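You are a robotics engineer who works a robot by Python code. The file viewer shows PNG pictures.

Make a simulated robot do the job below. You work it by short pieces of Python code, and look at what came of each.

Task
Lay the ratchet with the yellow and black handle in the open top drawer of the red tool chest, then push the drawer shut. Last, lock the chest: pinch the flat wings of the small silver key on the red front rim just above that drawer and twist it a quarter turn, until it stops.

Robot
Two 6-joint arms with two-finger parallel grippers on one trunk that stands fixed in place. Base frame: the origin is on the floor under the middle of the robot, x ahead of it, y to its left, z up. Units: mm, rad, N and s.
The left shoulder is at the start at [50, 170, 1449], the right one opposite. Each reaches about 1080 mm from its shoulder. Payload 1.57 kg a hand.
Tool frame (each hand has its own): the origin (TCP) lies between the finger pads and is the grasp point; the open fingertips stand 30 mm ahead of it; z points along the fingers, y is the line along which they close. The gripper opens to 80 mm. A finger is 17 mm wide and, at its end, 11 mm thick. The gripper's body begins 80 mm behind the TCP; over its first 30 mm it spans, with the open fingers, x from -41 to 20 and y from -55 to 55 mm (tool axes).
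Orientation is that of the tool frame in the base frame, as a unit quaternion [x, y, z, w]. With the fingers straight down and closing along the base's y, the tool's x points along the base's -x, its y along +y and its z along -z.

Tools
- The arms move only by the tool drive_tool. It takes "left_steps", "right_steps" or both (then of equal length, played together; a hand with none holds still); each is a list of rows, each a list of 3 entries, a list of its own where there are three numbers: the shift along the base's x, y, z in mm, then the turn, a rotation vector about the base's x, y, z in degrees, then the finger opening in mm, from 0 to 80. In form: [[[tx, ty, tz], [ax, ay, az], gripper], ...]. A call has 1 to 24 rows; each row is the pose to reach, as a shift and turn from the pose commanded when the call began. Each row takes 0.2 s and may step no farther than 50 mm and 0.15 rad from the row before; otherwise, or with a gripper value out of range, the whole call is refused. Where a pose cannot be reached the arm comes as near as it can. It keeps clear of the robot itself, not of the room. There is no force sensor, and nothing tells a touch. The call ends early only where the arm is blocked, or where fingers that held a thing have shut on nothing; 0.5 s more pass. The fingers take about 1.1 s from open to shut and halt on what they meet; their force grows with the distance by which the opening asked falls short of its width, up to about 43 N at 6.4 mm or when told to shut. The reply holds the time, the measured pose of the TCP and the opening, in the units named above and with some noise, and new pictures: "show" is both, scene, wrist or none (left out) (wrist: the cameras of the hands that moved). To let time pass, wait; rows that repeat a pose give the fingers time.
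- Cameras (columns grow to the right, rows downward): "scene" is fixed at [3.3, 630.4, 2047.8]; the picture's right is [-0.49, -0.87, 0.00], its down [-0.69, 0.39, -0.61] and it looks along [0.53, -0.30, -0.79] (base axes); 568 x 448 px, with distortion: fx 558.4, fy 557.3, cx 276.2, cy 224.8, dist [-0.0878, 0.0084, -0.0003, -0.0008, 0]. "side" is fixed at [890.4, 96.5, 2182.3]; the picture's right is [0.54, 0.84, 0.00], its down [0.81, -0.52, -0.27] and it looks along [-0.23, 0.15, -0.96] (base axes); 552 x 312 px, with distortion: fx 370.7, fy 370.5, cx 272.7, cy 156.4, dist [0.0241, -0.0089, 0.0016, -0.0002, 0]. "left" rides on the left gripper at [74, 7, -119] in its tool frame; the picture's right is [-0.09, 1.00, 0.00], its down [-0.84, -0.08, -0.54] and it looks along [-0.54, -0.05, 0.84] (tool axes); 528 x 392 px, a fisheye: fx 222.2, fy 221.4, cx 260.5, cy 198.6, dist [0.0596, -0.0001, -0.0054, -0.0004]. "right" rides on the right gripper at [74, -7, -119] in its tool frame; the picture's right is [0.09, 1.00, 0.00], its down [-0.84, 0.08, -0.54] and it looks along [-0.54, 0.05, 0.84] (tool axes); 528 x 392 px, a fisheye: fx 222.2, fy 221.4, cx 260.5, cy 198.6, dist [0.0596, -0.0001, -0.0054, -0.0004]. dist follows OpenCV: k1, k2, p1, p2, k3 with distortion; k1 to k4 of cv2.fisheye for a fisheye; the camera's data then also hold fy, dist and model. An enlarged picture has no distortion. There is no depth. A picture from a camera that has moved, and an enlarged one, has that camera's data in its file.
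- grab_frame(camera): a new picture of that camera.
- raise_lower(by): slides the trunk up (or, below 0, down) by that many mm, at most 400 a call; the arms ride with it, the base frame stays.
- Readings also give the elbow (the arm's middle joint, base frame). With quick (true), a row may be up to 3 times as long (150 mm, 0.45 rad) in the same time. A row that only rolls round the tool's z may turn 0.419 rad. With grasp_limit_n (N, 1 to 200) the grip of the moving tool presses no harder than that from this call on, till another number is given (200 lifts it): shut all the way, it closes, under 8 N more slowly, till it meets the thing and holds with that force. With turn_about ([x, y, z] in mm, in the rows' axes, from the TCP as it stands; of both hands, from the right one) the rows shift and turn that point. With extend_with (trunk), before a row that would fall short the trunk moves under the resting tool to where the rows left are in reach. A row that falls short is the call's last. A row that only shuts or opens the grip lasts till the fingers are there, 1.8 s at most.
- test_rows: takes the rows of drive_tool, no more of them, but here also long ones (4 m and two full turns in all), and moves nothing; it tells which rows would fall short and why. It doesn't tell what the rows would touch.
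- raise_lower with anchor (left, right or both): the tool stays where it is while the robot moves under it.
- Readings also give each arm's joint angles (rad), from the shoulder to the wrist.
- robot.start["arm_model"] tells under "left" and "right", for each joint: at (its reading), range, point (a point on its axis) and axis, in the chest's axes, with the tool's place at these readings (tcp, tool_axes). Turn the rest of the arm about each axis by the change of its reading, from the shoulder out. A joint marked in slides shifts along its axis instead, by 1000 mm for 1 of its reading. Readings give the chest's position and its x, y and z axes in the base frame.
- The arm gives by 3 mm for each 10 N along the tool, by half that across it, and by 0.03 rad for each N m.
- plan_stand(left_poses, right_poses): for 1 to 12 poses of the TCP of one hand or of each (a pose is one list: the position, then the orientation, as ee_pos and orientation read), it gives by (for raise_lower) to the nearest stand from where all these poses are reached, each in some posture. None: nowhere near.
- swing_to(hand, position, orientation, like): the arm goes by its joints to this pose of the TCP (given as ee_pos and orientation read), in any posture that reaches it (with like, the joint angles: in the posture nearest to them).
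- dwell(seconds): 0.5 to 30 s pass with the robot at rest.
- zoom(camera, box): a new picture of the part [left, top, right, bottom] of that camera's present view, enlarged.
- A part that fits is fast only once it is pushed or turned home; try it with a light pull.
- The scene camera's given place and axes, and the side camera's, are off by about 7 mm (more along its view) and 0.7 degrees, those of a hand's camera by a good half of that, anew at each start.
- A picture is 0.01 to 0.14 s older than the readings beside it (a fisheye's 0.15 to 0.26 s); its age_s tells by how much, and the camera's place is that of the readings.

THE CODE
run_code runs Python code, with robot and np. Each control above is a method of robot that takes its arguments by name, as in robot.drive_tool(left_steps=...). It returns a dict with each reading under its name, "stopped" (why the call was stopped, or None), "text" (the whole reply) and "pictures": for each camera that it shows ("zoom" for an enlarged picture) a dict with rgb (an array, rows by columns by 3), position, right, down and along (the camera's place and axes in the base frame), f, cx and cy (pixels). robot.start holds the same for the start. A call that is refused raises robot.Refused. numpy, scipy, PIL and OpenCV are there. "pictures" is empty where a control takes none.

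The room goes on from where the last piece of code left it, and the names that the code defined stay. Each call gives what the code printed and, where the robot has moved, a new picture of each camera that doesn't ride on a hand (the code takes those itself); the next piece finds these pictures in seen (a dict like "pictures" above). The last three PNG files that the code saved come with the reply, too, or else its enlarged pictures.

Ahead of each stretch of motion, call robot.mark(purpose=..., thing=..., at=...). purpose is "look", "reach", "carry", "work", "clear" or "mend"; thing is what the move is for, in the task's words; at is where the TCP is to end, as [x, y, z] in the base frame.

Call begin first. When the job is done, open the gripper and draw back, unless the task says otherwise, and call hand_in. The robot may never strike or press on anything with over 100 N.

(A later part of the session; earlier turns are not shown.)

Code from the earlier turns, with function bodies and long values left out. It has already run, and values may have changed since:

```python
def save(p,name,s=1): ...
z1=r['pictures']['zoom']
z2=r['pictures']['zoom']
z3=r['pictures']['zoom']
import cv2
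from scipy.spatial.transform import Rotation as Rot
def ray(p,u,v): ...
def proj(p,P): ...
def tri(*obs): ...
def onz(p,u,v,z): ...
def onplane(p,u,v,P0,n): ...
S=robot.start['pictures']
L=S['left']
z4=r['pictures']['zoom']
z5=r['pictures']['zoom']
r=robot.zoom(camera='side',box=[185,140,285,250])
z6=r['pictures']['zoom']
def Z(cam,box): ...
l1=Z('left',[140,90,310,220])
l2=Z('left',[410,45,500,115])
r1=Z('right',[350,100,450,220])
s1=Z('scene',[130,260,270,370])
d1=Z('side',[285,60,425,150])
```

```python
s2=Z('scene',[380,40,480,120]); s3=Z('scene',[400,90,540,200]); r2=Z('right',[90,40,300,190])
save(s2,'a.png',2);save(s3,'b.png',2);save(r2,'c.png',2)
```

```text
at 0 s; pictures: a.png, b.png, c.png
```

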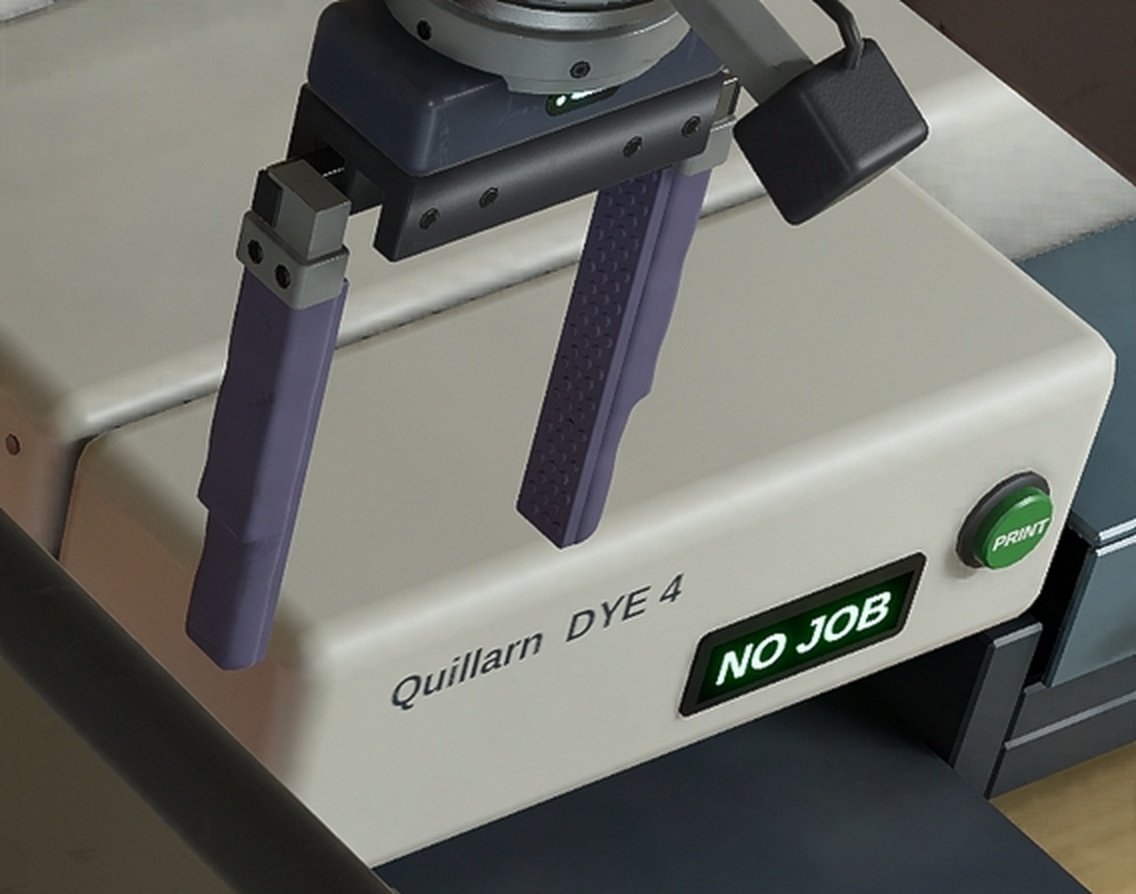

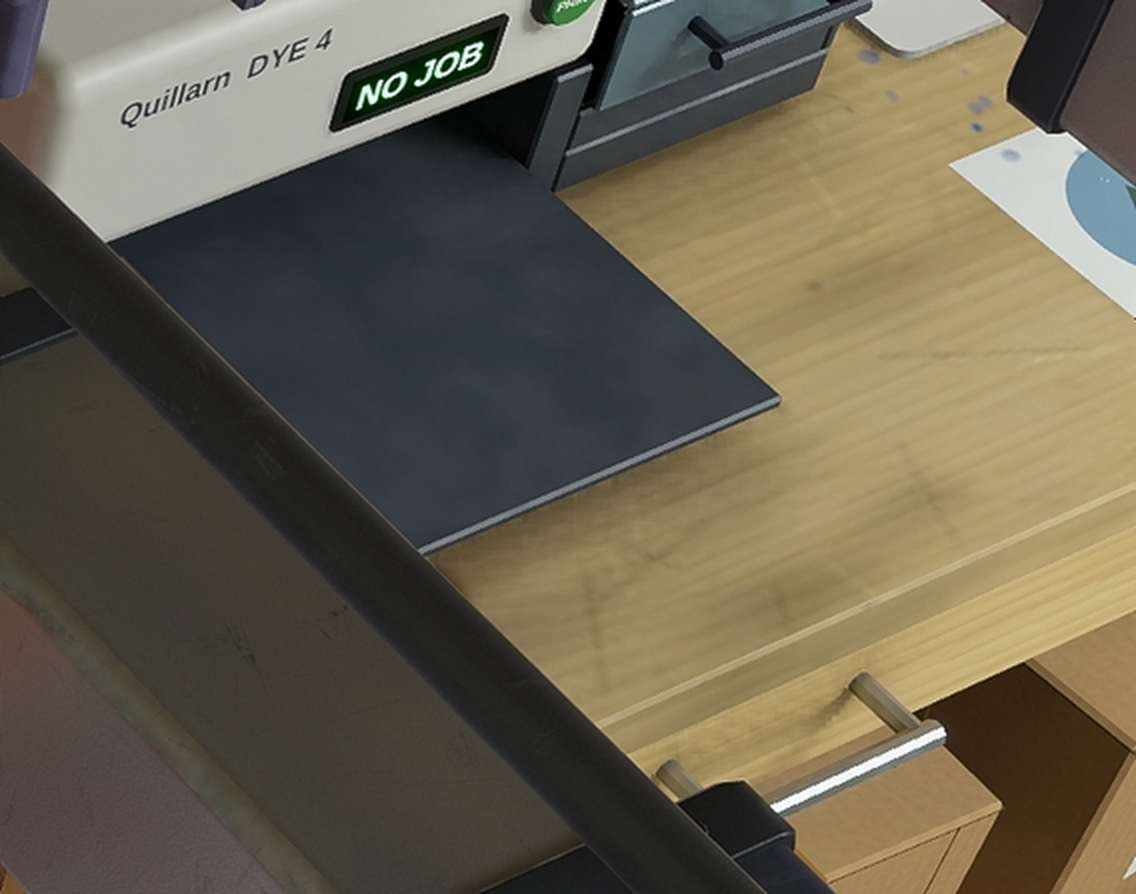

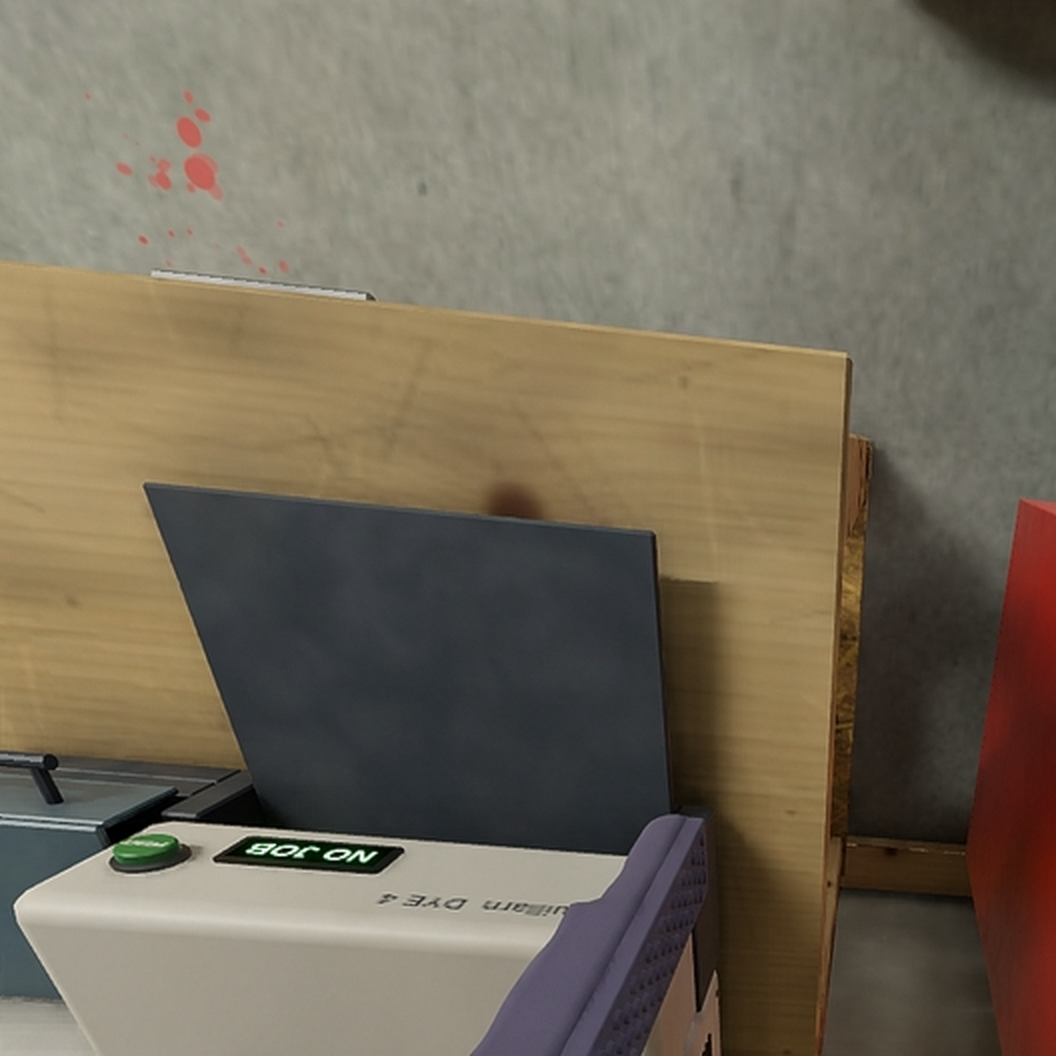

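```python
from scipy.optimize import least_squares
for p,c in [(z1,'scene'),(z3,'scene'),(z5,'scene'),(s1,'scene'),(s2,'scene'),(s3,'scene'),(z2,'side'),(z4,'side'),(z6,'side'),(d1,'side'),(l1,'left'),(l2,'left'),(r1,'right'),(r2,'right')]: p['cam']=c
for c in S: S[c]['cam']=c
def Z(cam,box):
    p=robot.zoom(camera=cam,box=[int(b) for b in box])['pictures']['zoom']; p['cam']=cam; return p
def G(cam):
    p=robot.grab_frame(camera=cam)['pictures'][cam]; p['cam']=cam; return p
def h(p,u,v): return (p,(u+.5)/2-.5,(v+.5)/2-.5)
OBS={
'hole':[(z1,174,272),(z2,339,90),h(l1,846,726),h(r1,771,887),h(z6,912,577)],
'mat':[(z1,519,320),(z2,110,95),h(l1,188,392),h(r1,253,386),h(z5,425,13)],
's1':[h(s1,876,494),h(d1,178,524),h(l2,204,527)],
's2':[h(s1,720,548),h(d1,258,487),h(l2,303,532)],
's3':[h(s1,586,614),h(d1,323,444),h(l2,402,515)],
's4':[h(s1,444,692),h(d1,388,396),h(l2,507,490)],
's5':[h(s1,257,750),h(d1,478,358),h(l2,619,502)],
's6':[h(s1,106,816),h(d1,545,319),h(l2,718,492)],
'keyR':[(z3,318,247),h(z4,444,344),h(l2,469,888)],
'keyL':[(z3,264,268),h(z4,511,299),h(l2,518,885)],
'drill1':[h(s1,270,462),h(z4,343,264),h(l2,383,796)],
'tray':[h(s3,779,398),h(r2,145,485)],
'dTR':[h(s2,922,553),h(r2,213,861)],
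'dBL':[h(s2,681,716),h(r2,404,847)],
'hF':[h(z5,752,700),h(z6,346,135)],
'hB':[h(z5,714,649),h(z6,364,169)],
}
KNOWN=[([801.8,-210.3,1197.6],h(s2,517,508)),([784.8,-210.3,1197.6],h(s2,561,547)),([784.8,-210.3,1197.6],h(r2,704,820)),
([785.1,130.1,1197.5],h(l1,434,647)),([802.1,130.1,1197.5],h(l1,463,750))]
CAMS=['scene','side','left','right']
CORR={c:np.zeros(6) for c in CAMS}
def cor(p,C=None):
    C=C or CORR
    c=C[p['cam']]
    R=np.array([p['right'],p['down'],p['along']],float).T
    q=dict(p); R2=R@Rot.from_rotvec(np.radians(c[:3])).as_matrix()
    q['position']=np.array(p['position'],float)+R@c[3:]
    q['right'],q['down'],q['along']=R2.T
    return q
def T(*obs): return tri(*[(cor(p),u,v) for p,u,v in obs])
def bundle(verbose=True):
    global CORR
    names=list(OBS)
    x0=np.concatenate([np.concatenate([CORR[c] for c in CAMS])]+[T(*OBS[n])[0] for n in names])
    def local(p,u,v):
        o,d=ray(p,u,v); R=np.array([p['right'],p['down'],p['along']],float).T
        return CAMS.index(p['cam']),o,R,np.linalg.solve(R,d)
    LO=[(i,local(*o)) for i,n in enumerate(names) for o in OBS[n]]
    LK=[(np.array(X,float),local(*o)) for X,o in KNOWN]
    def f(x):
        Rs=[Rot.from_rotvec(np.radians(x[6*i:6*i+3])).as_matrix() for i in range(4)]
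        res=[]
        def e(X,l,s0):
            ci,o,R,dl=l; o2=o+R@x[6*ci+3:6*ci+6]; d=R@Rs[ci]@dl; d/=np.linalg.norm(d)
            w=X-o2; dist=np.linalg.norm(w)
            return np.cross(d,w)/np.hypot(s0,dist*0.0005)
        for i,l in LO: res.append(e(x[24+3*i:27+3*i],l,0.5))
        for X,l in LK: res.append(e(X,l,1.0))
        for i,c in enumerate(CAMS):
            k=1 if i<2 else .55
            res.append(x[6*i:6*i+6]/(k*np.array([.5,.5,.5,5,5,8])))
        return np.concatenate(res)
    s=least_squares(f,x0,loss='soft_l1')
    CORR={c:s.x[6*i:6*i+6] for i,c in enumerate(CAMS)}
    if verbose:
        print(CORR,s.cost)
        for n in names: print(n,*T(*OBS[n]))
        for X,(p,u,v) in KNOWN:
            o,d=ray(cor(p),u,v); print('known',p['cam'],np.linalg.norm(np.cross(d,X-o)).round(1))
bundle()
```

```text
{'scene': array([ 0.18, -0.63, -1.24, -2.7 , -3.63, -2.89]), 'side': array([-0.23,  0.09,  0.  , -0.51,  3.26,  2.52]), 'left': array([-0.06,  0.04,  0.09,  2.56, -0.57, -0.7 ]), 'right': array([-0.18, -0.18,  0.21, -1.4 ,  0.32, -0.5 ])} 9.055276599626103
hole [ 889.25  188.55 1041.33] [0.2, 0.2, 0.2, 0.2, 0.4]
mat [ 784.93   20.73 1016.67] [0.6, 0.6, 0.5, 0.1, 0.4]
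s1 [583.59 419.35 900.62] [0.1, 0.2, 0.2]
s2 [589.17 466.04 899.88] [0.0, 0.3, 0.3]
s3 [588.06 508.3  900.45] [0.3, 0.3, 0.3]
s4 [584.61 552.66 899.95] [0.1, 0.1, 0.0]
s5 [592.84 605.22 900.02] [0.4, 0.1, 0.3]
s6 [593.92 648.58 899.52] [0.1, 0.1, 0.1]
keyR [734.39 538.52 980.96] [0.3, 0.2, 0.4]
keyL [734.52 558.81 982.43] [0.1, 0.4, 0.5]
drill1 [688.47 568.2  876.1 ] [0.5, 0.3, 0.4]
tray [ 764.8  -528.4   912.65] [0.1, 0.1]
dTR [ 912.91 -487.01 1004.86] [0.1, 0.1]
dBL [ 910.9  -410.22  979.02] [0.2, 0.2]
hF [489.45  55.23 941.94] [0.1, 0.1]
hB [514.03  54.36 942.38] [0.7, 0.7]
known scene 0.6
known scene 0.4
known right 0.8
known left 0.2
known left 0.8
at 0 s; pictures: none, as the robot has not moved
```

```python
def OZ(o,z): return onz(cor(o[0]),o[1],o[2],z)
def OP(o,P,n): return onplane(cor(o[0]),o[1],o[2],P,n)
print('collar',T((z1,276,220),(z2,277,160),h(l1,600,785),h(r1,428,900)))
print('endcap',T((z1,173,286),(z2,339,91),h(l1,848,710),h(r1,762,864)))
print('sq',T((z1,388,124),(z2,202,247)))
zr=1030
for n,uv in dict(end=(348,77),head=(203,246),headend=(190,263),w1=(303,107),w2=(329,129),c1=(262,154),c2=(285,174),blk0=(287,148),blk1=(333,97)).items(): print(n,OZ((z2,*uv),zr))
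print('mat edge',OZ(h(l1,1055,306),1016.7),OZ((z3,0,190),1016.7),OZ((z3,480,0),1016.7),OZ(h(S['scene'],0,625),1016.7), OZ(h(S['side'],960,168),1016.7))
print('chest corner',T(h(r1,208,276),h(z5,484,44),h(l1,116,311)))
print('rim bottom corner',T(h(r1,100,232),h(z5,473,134),h(l1,195,272)))
print('handle far end',OZ(h(S['side'],822,72),942),OZ(h(S['side'],831,84),942))
print('handle edge',OZ(h(d1,0,400),942),OZ(h(d1,665,0),942),OZ(h(l2,0,80),942),OZ(h(l2,470,0),942))
print('drawer front inner', OZ(h(z5,695,625),942),OZ(h(z5,652,641),935), OZ(h(z6,405,185),935),OZ(h(z6,592,497),935))
print('ext', T(h(z5,83,608),h(S['left'],572,88),h(S['right'],877,174)), OZ(h(l1,930,190),876),OZ(h(r1,715,285),876))
print('bench', T(h(s3,815,287),h(r2,70,602)))
print('bench edge', OZ(h(r2,848,355),895),OZ(h(r2,0,262),895),OZ(h(s3,600,727),895),OZ(h(s3,1135,485),895))
print('bench handle',T(h(s3,942,730),h(r2,152,273)))
print('box top',T(h(S['scene'],457,299),h(S['side'],651,356)),T(h(S['scene'],466,421),h(S['left'],716,238)),T(h(S['scene'],398,241),h(S['side'],698,477)))
print('box front left bottom',OZ((z3,181,83),1016.7))
print('base',OZ(h(S['side'],312,383),250),OZ(h(S['side'],312,383),300))
```

```text
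collar (array([ 907.81,  112.66, 1031.46]), [0.7, 1.1, 0.4, 1.1])
endcap (array([ 888.1 ,  189.99, 1033.12]), [0.9, 2.1, 0.3, 1.8])
sq (array([ 932.46,   23.33, 1048.83]), [0.4, 0.4])
end [ 884.31  202.33 1030.  ]
head [ 933.13   23.62 1030.  ]
headend [ 938.58    7.4  1030.  ]
w1 [ 884.27  155.85 1030.  ]
w2 [ 911.54  164.43 1030.  ]
c1 [ 897.78  105.2  1030.  ]
c2 [ 922.01  112.67 1030.  ]
blk0 [ 905.18  125.73 1030.  ]
blk1 [ 891.27  182.11 1030.  ]
mat edge [ 785.15  249.59 1016.7 ] [ 784.99  632.05 1016.7 ] [ 783.85  451.03 1016.7 ] [ 778.3   883.11 1016.7 ] [ 789.26 1006.43 1016.7 ]
chest corner (array([ 764.62,    5.24, 1009.44]), [0.3, 0.4, 0.5])
rim bottom corner (array([763.92,   3.98, 954.43]), [0.0, 0.7, 0.7])
handle far end [489.65 979.89 942.  ] [519.17 977.99 942.  ]
handle edge [489.22 369.83 942.  ] [490.05 792.75 942.  ] [489.93 297.49 942.  ] [490.27 446.42 942.  ]
drawer front inner [526.7   54.96 942.  ] [531.6   69.81 935.  ] [533.27  69.27 935.  ] [751.6   66.89 935.  ]
ext (array([674.16, 233.49, 880.95]), [1.4, 0.2, 1.3]) [770.75 234.09 876.  ] [770.82 234.78 876.  ]
bench (array([ 828.68, -618.17,  880.57]), [0.1, 0.1])
bench edge [ 685.64 -201.19  895.  ] [ 685.72 -570.06  895.  ] [ 674.92 -370.82  895.  ] [ 676.95 -633.72  895.  ]
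bench handle (array([ 674.84, -586.72,  783.51]), [0.0, 0.0])
box top (array([ 794.56,  323.1 , 1225.65]), [0.5, 0.5]) (array([ 798.68,  323.18, 1018.88]), [0.2, 0.2]) (array([ 964.35,  309.03, 1164.31]), [14.2, 14.2])
box front left bottom [ 799.34  560.35 1016.7 ]
base [ 271.73 -231.26  250.  ] [ 287.81 -222.81  300.  ]
at 0 s; pictures: none, as the robot has not moved
```

```python
k1=Z('scene',[138,255,168,285]); s4=Z('scene',[0,370,140,448]); 
save(k1,'a.png',2);save(s4,'b.png',2)
from scipy.ndimage import map_coordinates, gaussian_filter
def projN(p,P):
    p=cor(p); Q=np.asarray(P,float)-p['position']
    c=Q@np.array([p['right'],p['down'],p['along']]).T
    K=np.array([[p['f'],0,p['cx']],[0,p.get('fy',p['f']),p['cy']],[0,0,1]])
    m=p.get('model')
    if m=='radial': return cv2.projectPoints(c.reshape(-1,1,3),np.zeros(3),np.zeros(3),K,np.array(p['dist'],float))[0][:,0]
    if m=='fisheye': return cv2.fisheye.projectPoints(c.reshape(-1,1,3),np.zeros(3),np.zeros(3),K,np.array(p['dist'],float))[0][:,0]
    return (c@K.T)[:,:2]/c[:,2:]
def ortho(p,x0,x1,y0,y1,z,st=1.):
    X,Y=np.meshgrid(np.arange(x0,x1,st),np.arange(y0,y1,st),indexing='ij')
    uv=projN(p,np.c_[X.ravel(),Y.ravel(),np.full(X.size,z)])
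    return np.stack([map_coordinates(p['rgb'][...,k].astype(float),[uv[:,1],uv[:,0]],order=1).reshape(X.shape) for k in range(3)],-1)
def sweep(pa,pb,box,zs):
    out=[]
    for z in zs:
        a,b=[ortho(p,*box,z).mean(-1) for p in (pa,pb)]
        a,b=[gaussian_filter(i,1.2)-gaussian_filter(i,7) for i in (a,b)]
        out.append(round(float(np.corrcoef(a.ravel(),b.ravel())[0,1]),2))
    return dict(zip(zs,out))
print(sweep(d1,l2,(615,675,440,640),range(864,880)))
print(sweep(d1,s1,(630,675,440,600),range(864,880)))
print(sweep(z2,l1,(795,865,70,200),range(1010,1024)))
print(sweep(r1,l1,(795,865,70,200),range(1010,1024)))
print('lower handle',T(h(z6,574,502),h(r1,158,104)))
print(OP(h(r1,158,104),[0,55,0],[0,1,0]),OP(h(r1,130,192),[0,55,0],[0,1,0]),OP(h(r1,123,98),[0,55,0],[0,1,0]))
print('handle lip',OP(h(z5,752,700),[0,55,0],[0,1,0]),OP(h(z5,750,725),[0,55,0],[0,1,0]),OP(h(z5,750,725),[488,55,0],[1,0,0]))
r3=Z('right',[370,0,420,30]); save(r3,'c.png',2)
```

```text
{864: 0.77, 865: 0.79, 866: 0.8, 867: 0.81, 868: 0.82, 869: 0.82, 870: 0.81, 871: 0.8, 872: 0.79, 873: 0.77, 874: 0.75, 875: 0.73, 876: 0.7, 877: 0.67, 878: 0.64, 879: 0.61}
{864: 0.46, 865: 0.52, 866: 0.56, 867: 0.6, 868: 0.62, 869: 0.62, 870: 0.6, 871: 0.57, 872: 0.52, 873: 0.48, 874: 0.43, 875: 0.38, 876: 0.34, 877: 0.29, 878: 0.25, 879: 0.2}
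{1010: 0.42, 1011: 0.46, 1012: 0.49, 1013: 0.53, 1014: 0.56, 1015: 0.58, 1016: 0.6, 1017: 0.62, 1018: 0.63, 1019: 0.63, 1020: 0.63, 1021: 0.61, 1022: 0.6, 1023: 0.57}
{1010: 0.0, 1011: 0.12, 1012: 0.26, 1013: 0.43, 1014: 0.6, 1015: 0.76, 1016: 0.89, 1017: 0.97, 1018: 0.98, 1019: 0.93, 1020: 0.82, 1021: 0.66, 1022: 0.48, 1023: 0.3}
lower handle (array([739.  ,  54.33, 856.02]), [0.3, 0.3])
[738.78  55.   854.81] [763.06  55.   855.69] [739.08  55.   830.09]
handle lip [489.76  55.   941.33] [487.02  55.   927.74] [488.    53.83 925.46]
at 0 s; pictures: a.png, b.png, c.png
```

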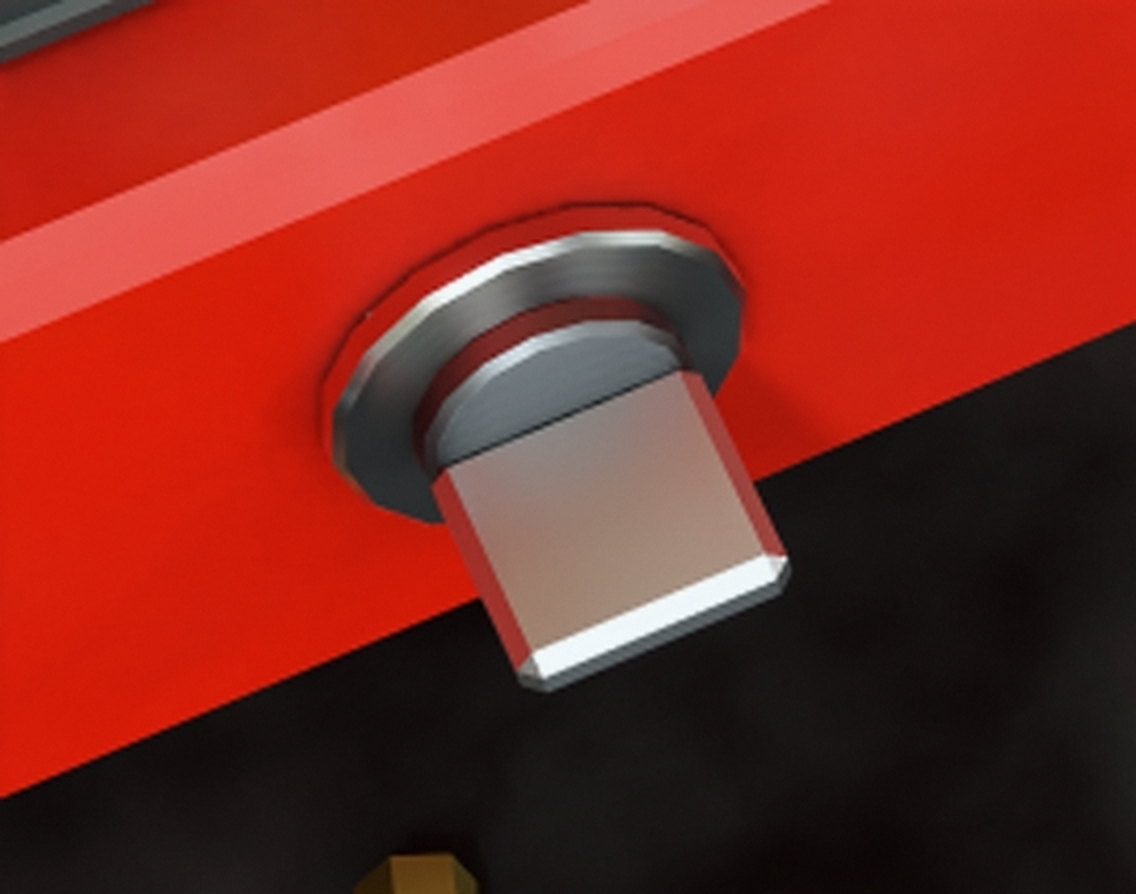

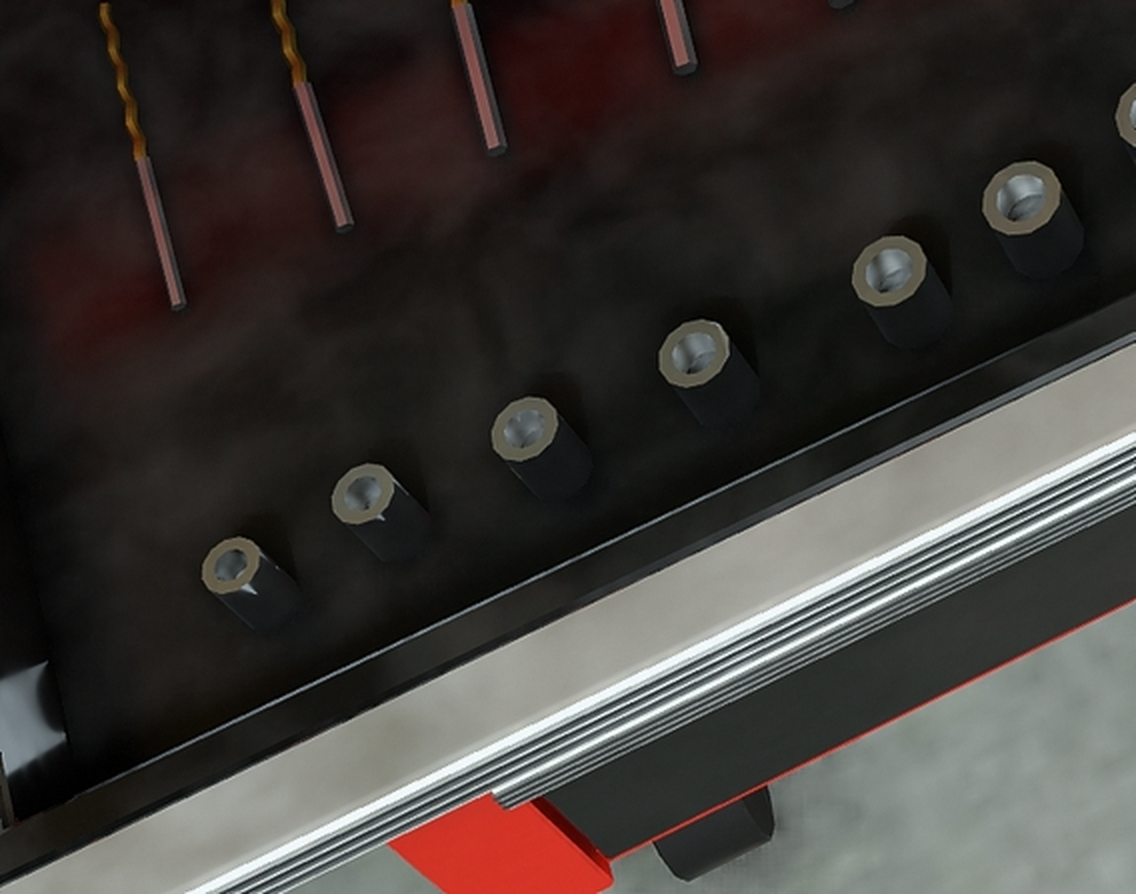

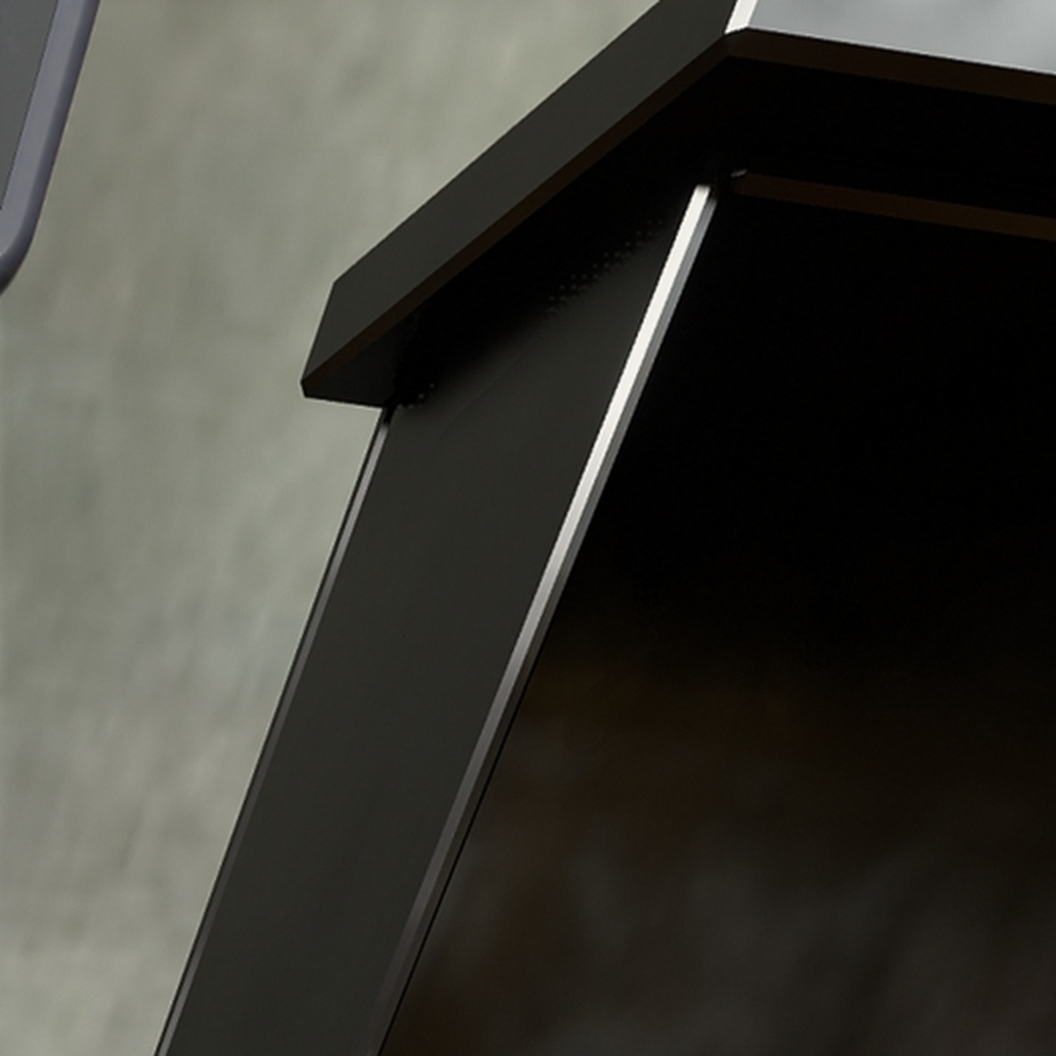

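```python
from scipy.spatial.transform import Slerp
ST=robot.start
R0=Rot.from_quat([0,1,0,0])
def ease(n,ramp=3):
    w=np.array([min(1,(i+.6)/ramp,(n-i-.4)/ramp) for i in range(n)]); return np.cumsum(w)/w.sum()
def pose(hand='left'): return np.array(ST[hand+'_ee_pos'],float),Rot.from_quat(ST[hand+'_orientation'])
def rows_to(P,R,g,n,hand='left',g0=None,keepz=True):
    p0,r0=pose(hand); d=np.array(P,float)-p0
    if keepz: d[2]=0
    rv=(R*r0.inv()).as_rotvec(degrees=True)
    if keepz: rv[:2]=0
    return [[(d*s).tolist(),(rv*s).tolist(),float(g)] for s in ease(n)]
def upd(r):
    global ST
    ST=r
    print('stopped',r['stopped'],'t',r['time'])
    for k in ['left_ee_pos','left_orientation','left_opening','left_joint angles','right_ee_pos','chest position']: print(' ',k,list(np.ravel(r[k]).tolist()))
    return r
Rg=Rot.from_euler('z',-75.3,degrees=True)*R0
ls=rows_to([908.2,116,0],Rg,55,12); rs=rows_to([540,-170.3,0],R0,80,12,'right')
t=robot.test_rows(left_steps=ls,right_steps=rs); print(t['text'])
if 'short' not in t['text']:
    robot.mark(purpose='reach',thing='ratchet with the yellow and black handle',at=[908,116,1051])
    r=upd(robot.drive_tool(left_steps=ls,right_steps=rs)); print(r['text'])
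    l3=Z('left',[200,110,330,270]); save(l3,'a.png',2)
```

```text
every row is in reach
stopped None t 3.5
  left_ee_pos [908.1, 114.7, 1228.3]
  left_orientation [0.61, 0.793, -0.002, -0.002]
  left_opening [55.0]
  left_joint angles [-0.063, 0.0, 0.222, 0.237, 0.002, -1.574, -1.248]
  right_ee_pos [537.8, -171.1, 1228.2]
  chest position [1.6, -0.1, 1448.5]
time: 3.5
left_ee_pos: [908.1, 114.7, 1228.3]
left_orientation: [0.61, 0.793, -0.002, -0.002]
left_opening: 55.0
left_joint angles: [-0.063, 0.0, 0.222, 0.237, 0.002, -1.574, -1.248]
left_elbow: [807.0, 121.3, 1448.7]
right_ee_pos: [537.8, -171.1, 1228.2]
right_orientation: [0.0, 1.0, 0.0, -0.001]
right_opening: 80.1
right_joint angles: [0.0, 0.0, 0.028, 0.061, 0.0, -1.573, 0.0]
right_elbow: [441.4, -170.7, 1449.1]
left joints allow a turn about the tool's z of: [1.745, -4.189]
right joints allow a turn about the tool's z of: [2.967, -2.967]
trunk travel left (down, up): [-954.0, 16.0]
chest position: [1.6, -0.1, 1448.5]
chest axes: [[1.0, 0.0, -0.0007], [0.0, 1.0, 0.0001], [0.0007, -0.0001, 1.0]]
at 3 s; pictures: scene, side, a.png
```

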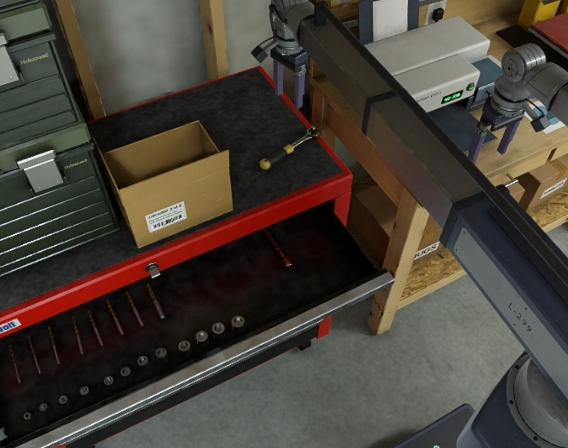

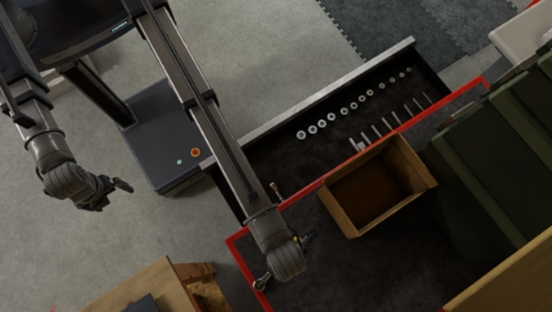

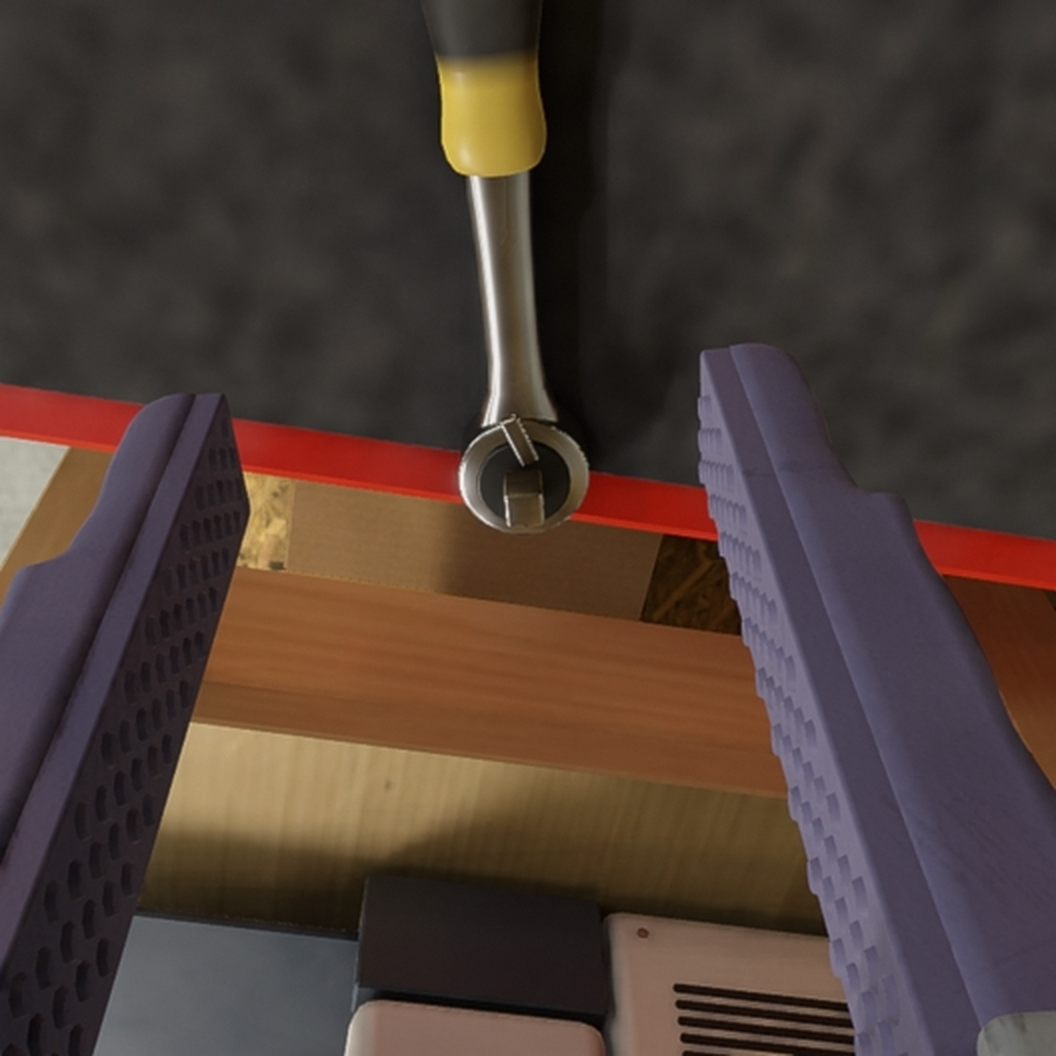

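```python
p,R=pose()
def tool(X): 
    p,R=pose(); return R.inv().apply(np.array(X)-p)
for n,uv,z in [('cl',(441,128),1031),('cr',(547,120),1031),('head',(524,476),1036),('sq',(524,512),1048.8),('hl',(421,2),1031),('hr',(543,2),1031)]:
    X=OZ(h(l3,*uv),z); print(n,X,tool(X))
for uv in [(224,394),(250,512),(700,351)]:
    print(tool(OZ(h(l3,*uv),p[2]-30)))
print(T((z1,388,124),(z2,202,247),h(l3,524,512)))
```

```text
cl [ 898.53  108.14 1031.  ] [ -4.03  -9.83 197.36]
cr [ 921.75  113.81 1031.  ] [ -4.51  14.07 197.22]
head [ 931.89   26.67 1036.  ] [-91.32   1.5  192.23]
sq [ 932.32   23.38 1048.8 ] [-94.61   0.99 179.43]
hl [ 890.54  133.61 1031.  ] [ 22.64 -11.02 197.38]
hr [ 916.38  137.93 1031.  ] [ 20.19  15.06 197.23]
[  9.43 -28.35  30.17]
[ -6.61 -28.37  30.15]
[ 9.68 27.54 29.85]
(array([ 932.4 ,   23.36, 1048.84]), [0.4, 0.4, 0.1])
at 3 s; pictures: none, as the robot has not moved
```

```python
r=upd(robot.raise_lower(by=-177))
l4=G('left'); save(l4,'a.png',2)
s5=Z('scene',[235,90,345,190]); save(s5,'b.png',2)
```

```text
stopped None t 6.0
  left_ee_pos [907.2, 114.9, 1051.0]
  left_orientation [0.61, 0.793, -0.002, -0.002]
  left_opening [55.0]
  left_joint angles [-0.063, 0.0, 0.222, 0.237, 0.002, -1.574, -1.248]
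  right_ee_pos [540.2, -170.2, 1052.0]
  chest position [0.4, -0.2, 1272.1]
at 6 s; pictures: scene, side, a.png, b.png
```

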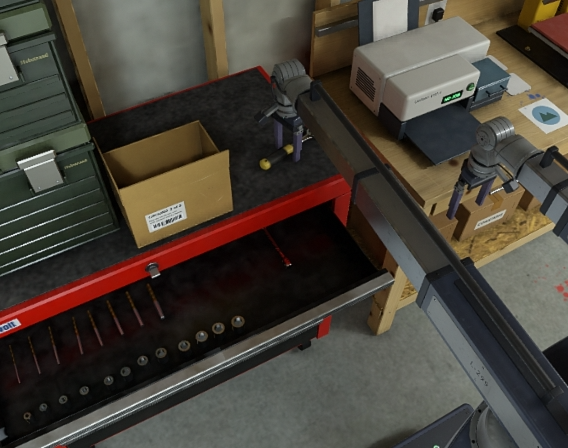

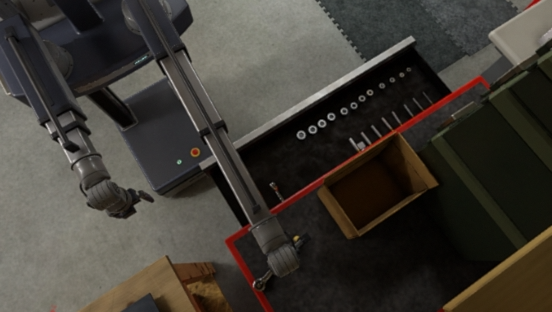

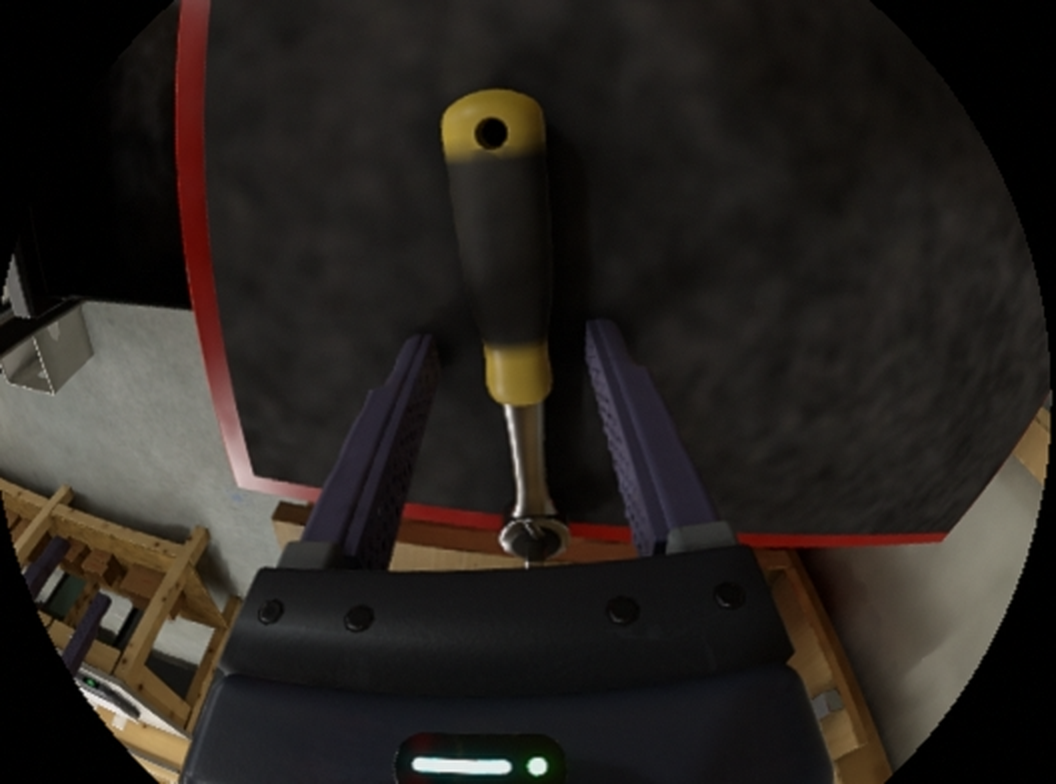

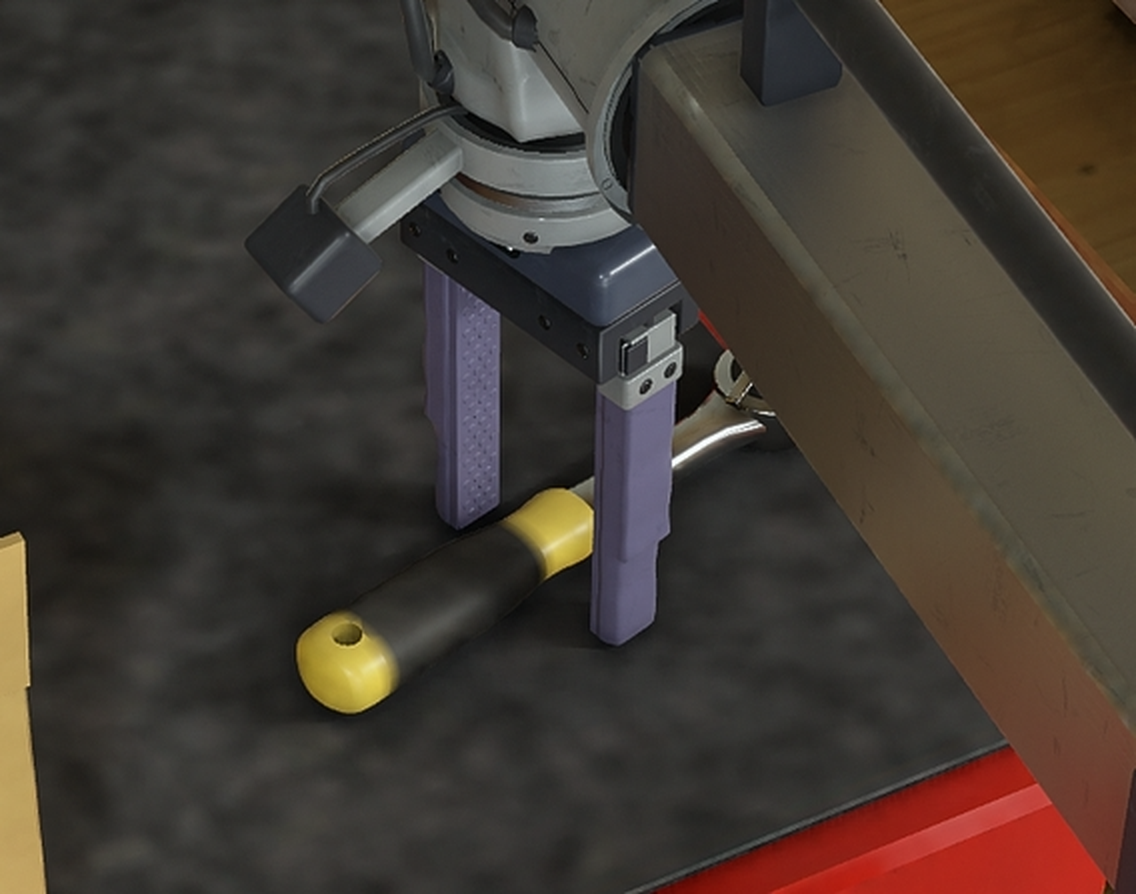

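```python
r=upd(robot.drive_tool(left_steps=[[[2,0.5,0],[0,0,0],0]]*4))
zg=ST['left_ee_pos'][2]
l5=G('left'); save(l5,'a.png',2)
if 17<r['left_opening']<28:
    robot.mark(purpose='carry',thing='ratchet with the yellow and black handle',at=[605,235,905])
    r=upd(robot.raise_lower(by=45))
    l6=G('left'); save(l6,'b.png',2)
    s6=Z('scene',[235,90,345,190]); save(s6,'c.png',2)
```

```text
stopped None t 7.1
  left_ee_pos [909.7, 116.1, 1049.8]
  left_orientation [0.61, 0.792, 0.0, 0.0]
  left_opening [22.3]
  left_joint angles [-0.063, 0.0, 0.223, 0.237, 0.0, -1.571, -1.248]
  right_ee_pos [540.2, -170.1, 1051.9]
  chest position [0.4, -0.1, 1272.0]
stopped None t 8.0
  left_ee_pos [910.2, 116.4, 1096.6]
  left_orientation [0.61, 0.792, 0.0, -0.002]
  left_opening [22.1]
  left_joint angles [-0.063, 0.0, 0.223, 0.237, -0.002, -1.574, -1.248]
  right_ee_pos [538.0, -169.6, 1097.0]
  chest position [-0.4, -1.0, 1317.6]
at 8 s; pictures: scene, side, a.png, b.png, c.png
```

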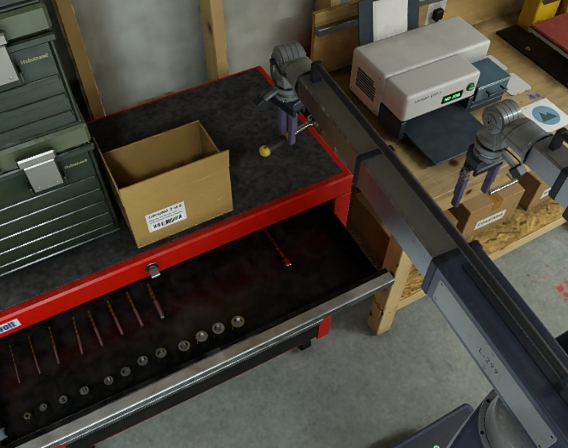

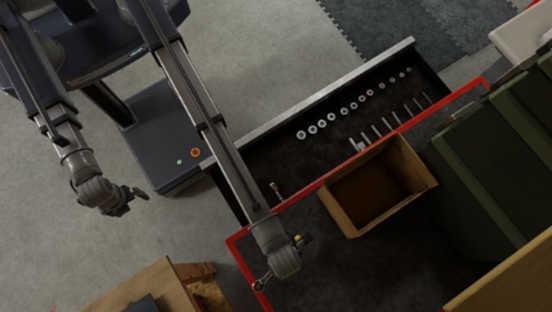

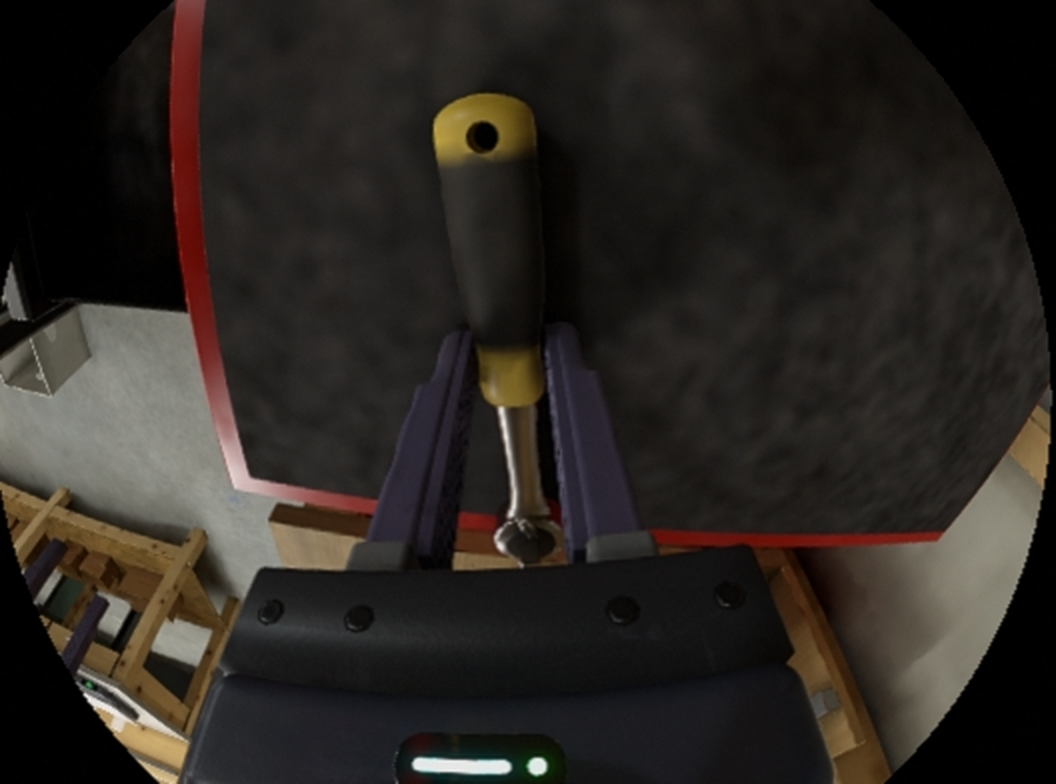

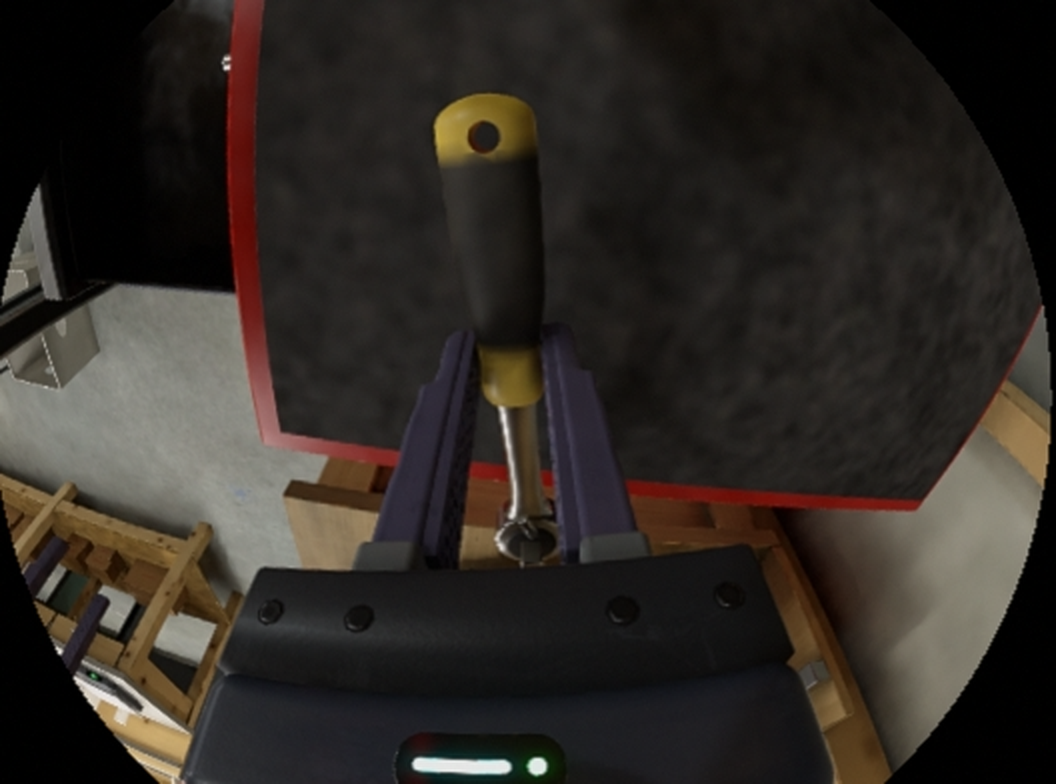

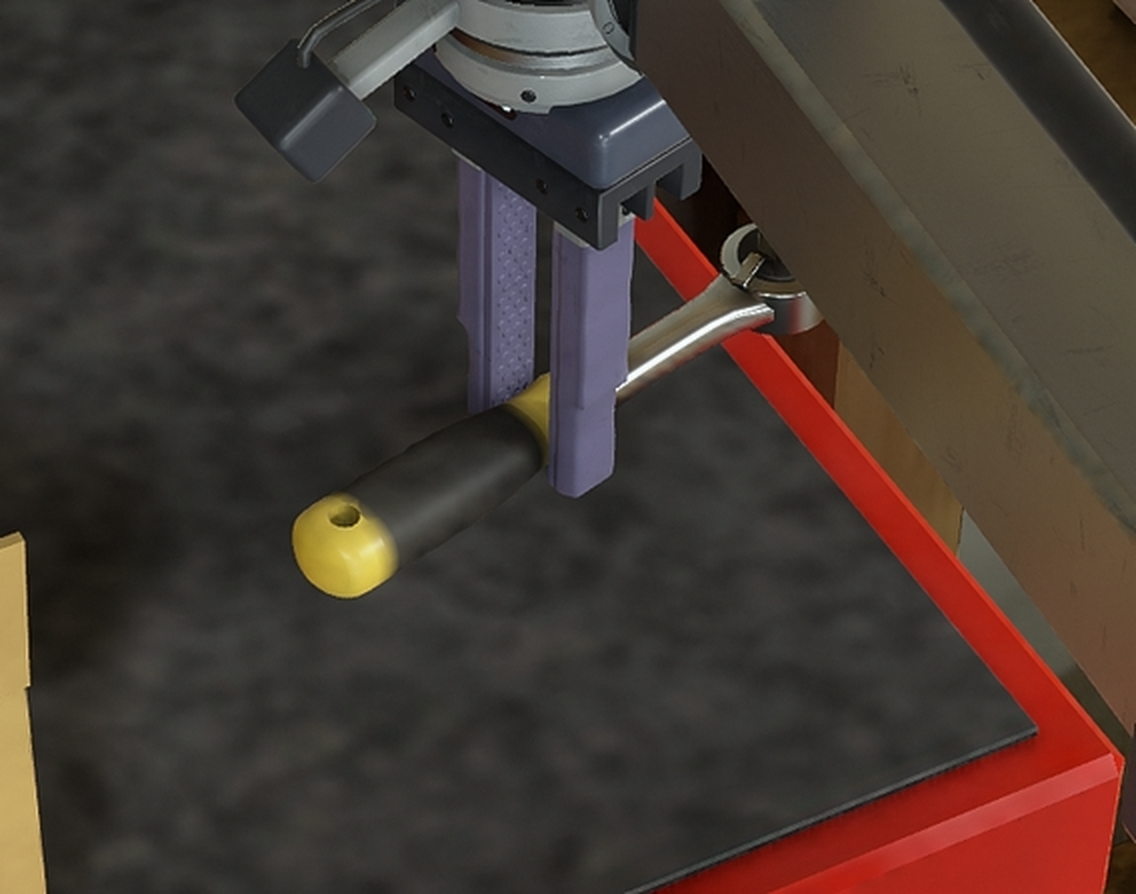

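```python
Rp=Rot.from_euler('z',-90,degrees=True)*R0
ls=rows_to([603,238,0],Rp,0,11)
for row,s in zip(ls,ease(11)): row[0][1]*=s
t=robot.test_rows(left_steps=ls); print(t['text'])
if 'short' not in t['text']:
    r=upd(robot.drive_tool(left_steps=ls))
    l7=G('left'); save(l7,'a.png',2)
    l8=Z('left',[170,40,330,200]); save(l8,'b.png',2)
    s7=Z('scene',[215,225,335,315]); 
    print(sweep(s7,l8,(640,740,270,380),range(864,878)))
    print(sweep(l2,l8,(635,740,350,400),range(864,878)))
```

```text
every row is in reach
stopped None t 10.6
  left_ee_pos [602.8, 239.3, 1096.4]
  left_orientation [0.707, 0.707, 0.001, -0.001]
  left_opening [22.1]
  left_joint angles [0.122, 0.0, 0.072, 0.084, -0.002, -1.567, -1.691]
  right_ee_pos [537.6, -169.3, 1097.2]
  chest position [1.3, 0.6, 1316.5]
{864: -0.04, 865: -0.03, 866: -0.02, 867: -0.0, 868: 0.01, 869: 0.03, 870: 0.05, 871: 0.07, 872: 0.08, 873: 0.1, 874: 0.12, 875: 0.13, 876: 0.15, 877: 0.16}
{864: -0.13, 865: -0.15, 866: -0.16, 867: -0.17, 868: -0.18, 869: -0.18, 870: -0.19, 871: -0.19, 872: -0.2, 873: -0.2, 874: -0.2, 875: -0.21, 876: -0.2, 877: -0.2}
at 11 s; pictures: scene, side, a.png, b.png
```

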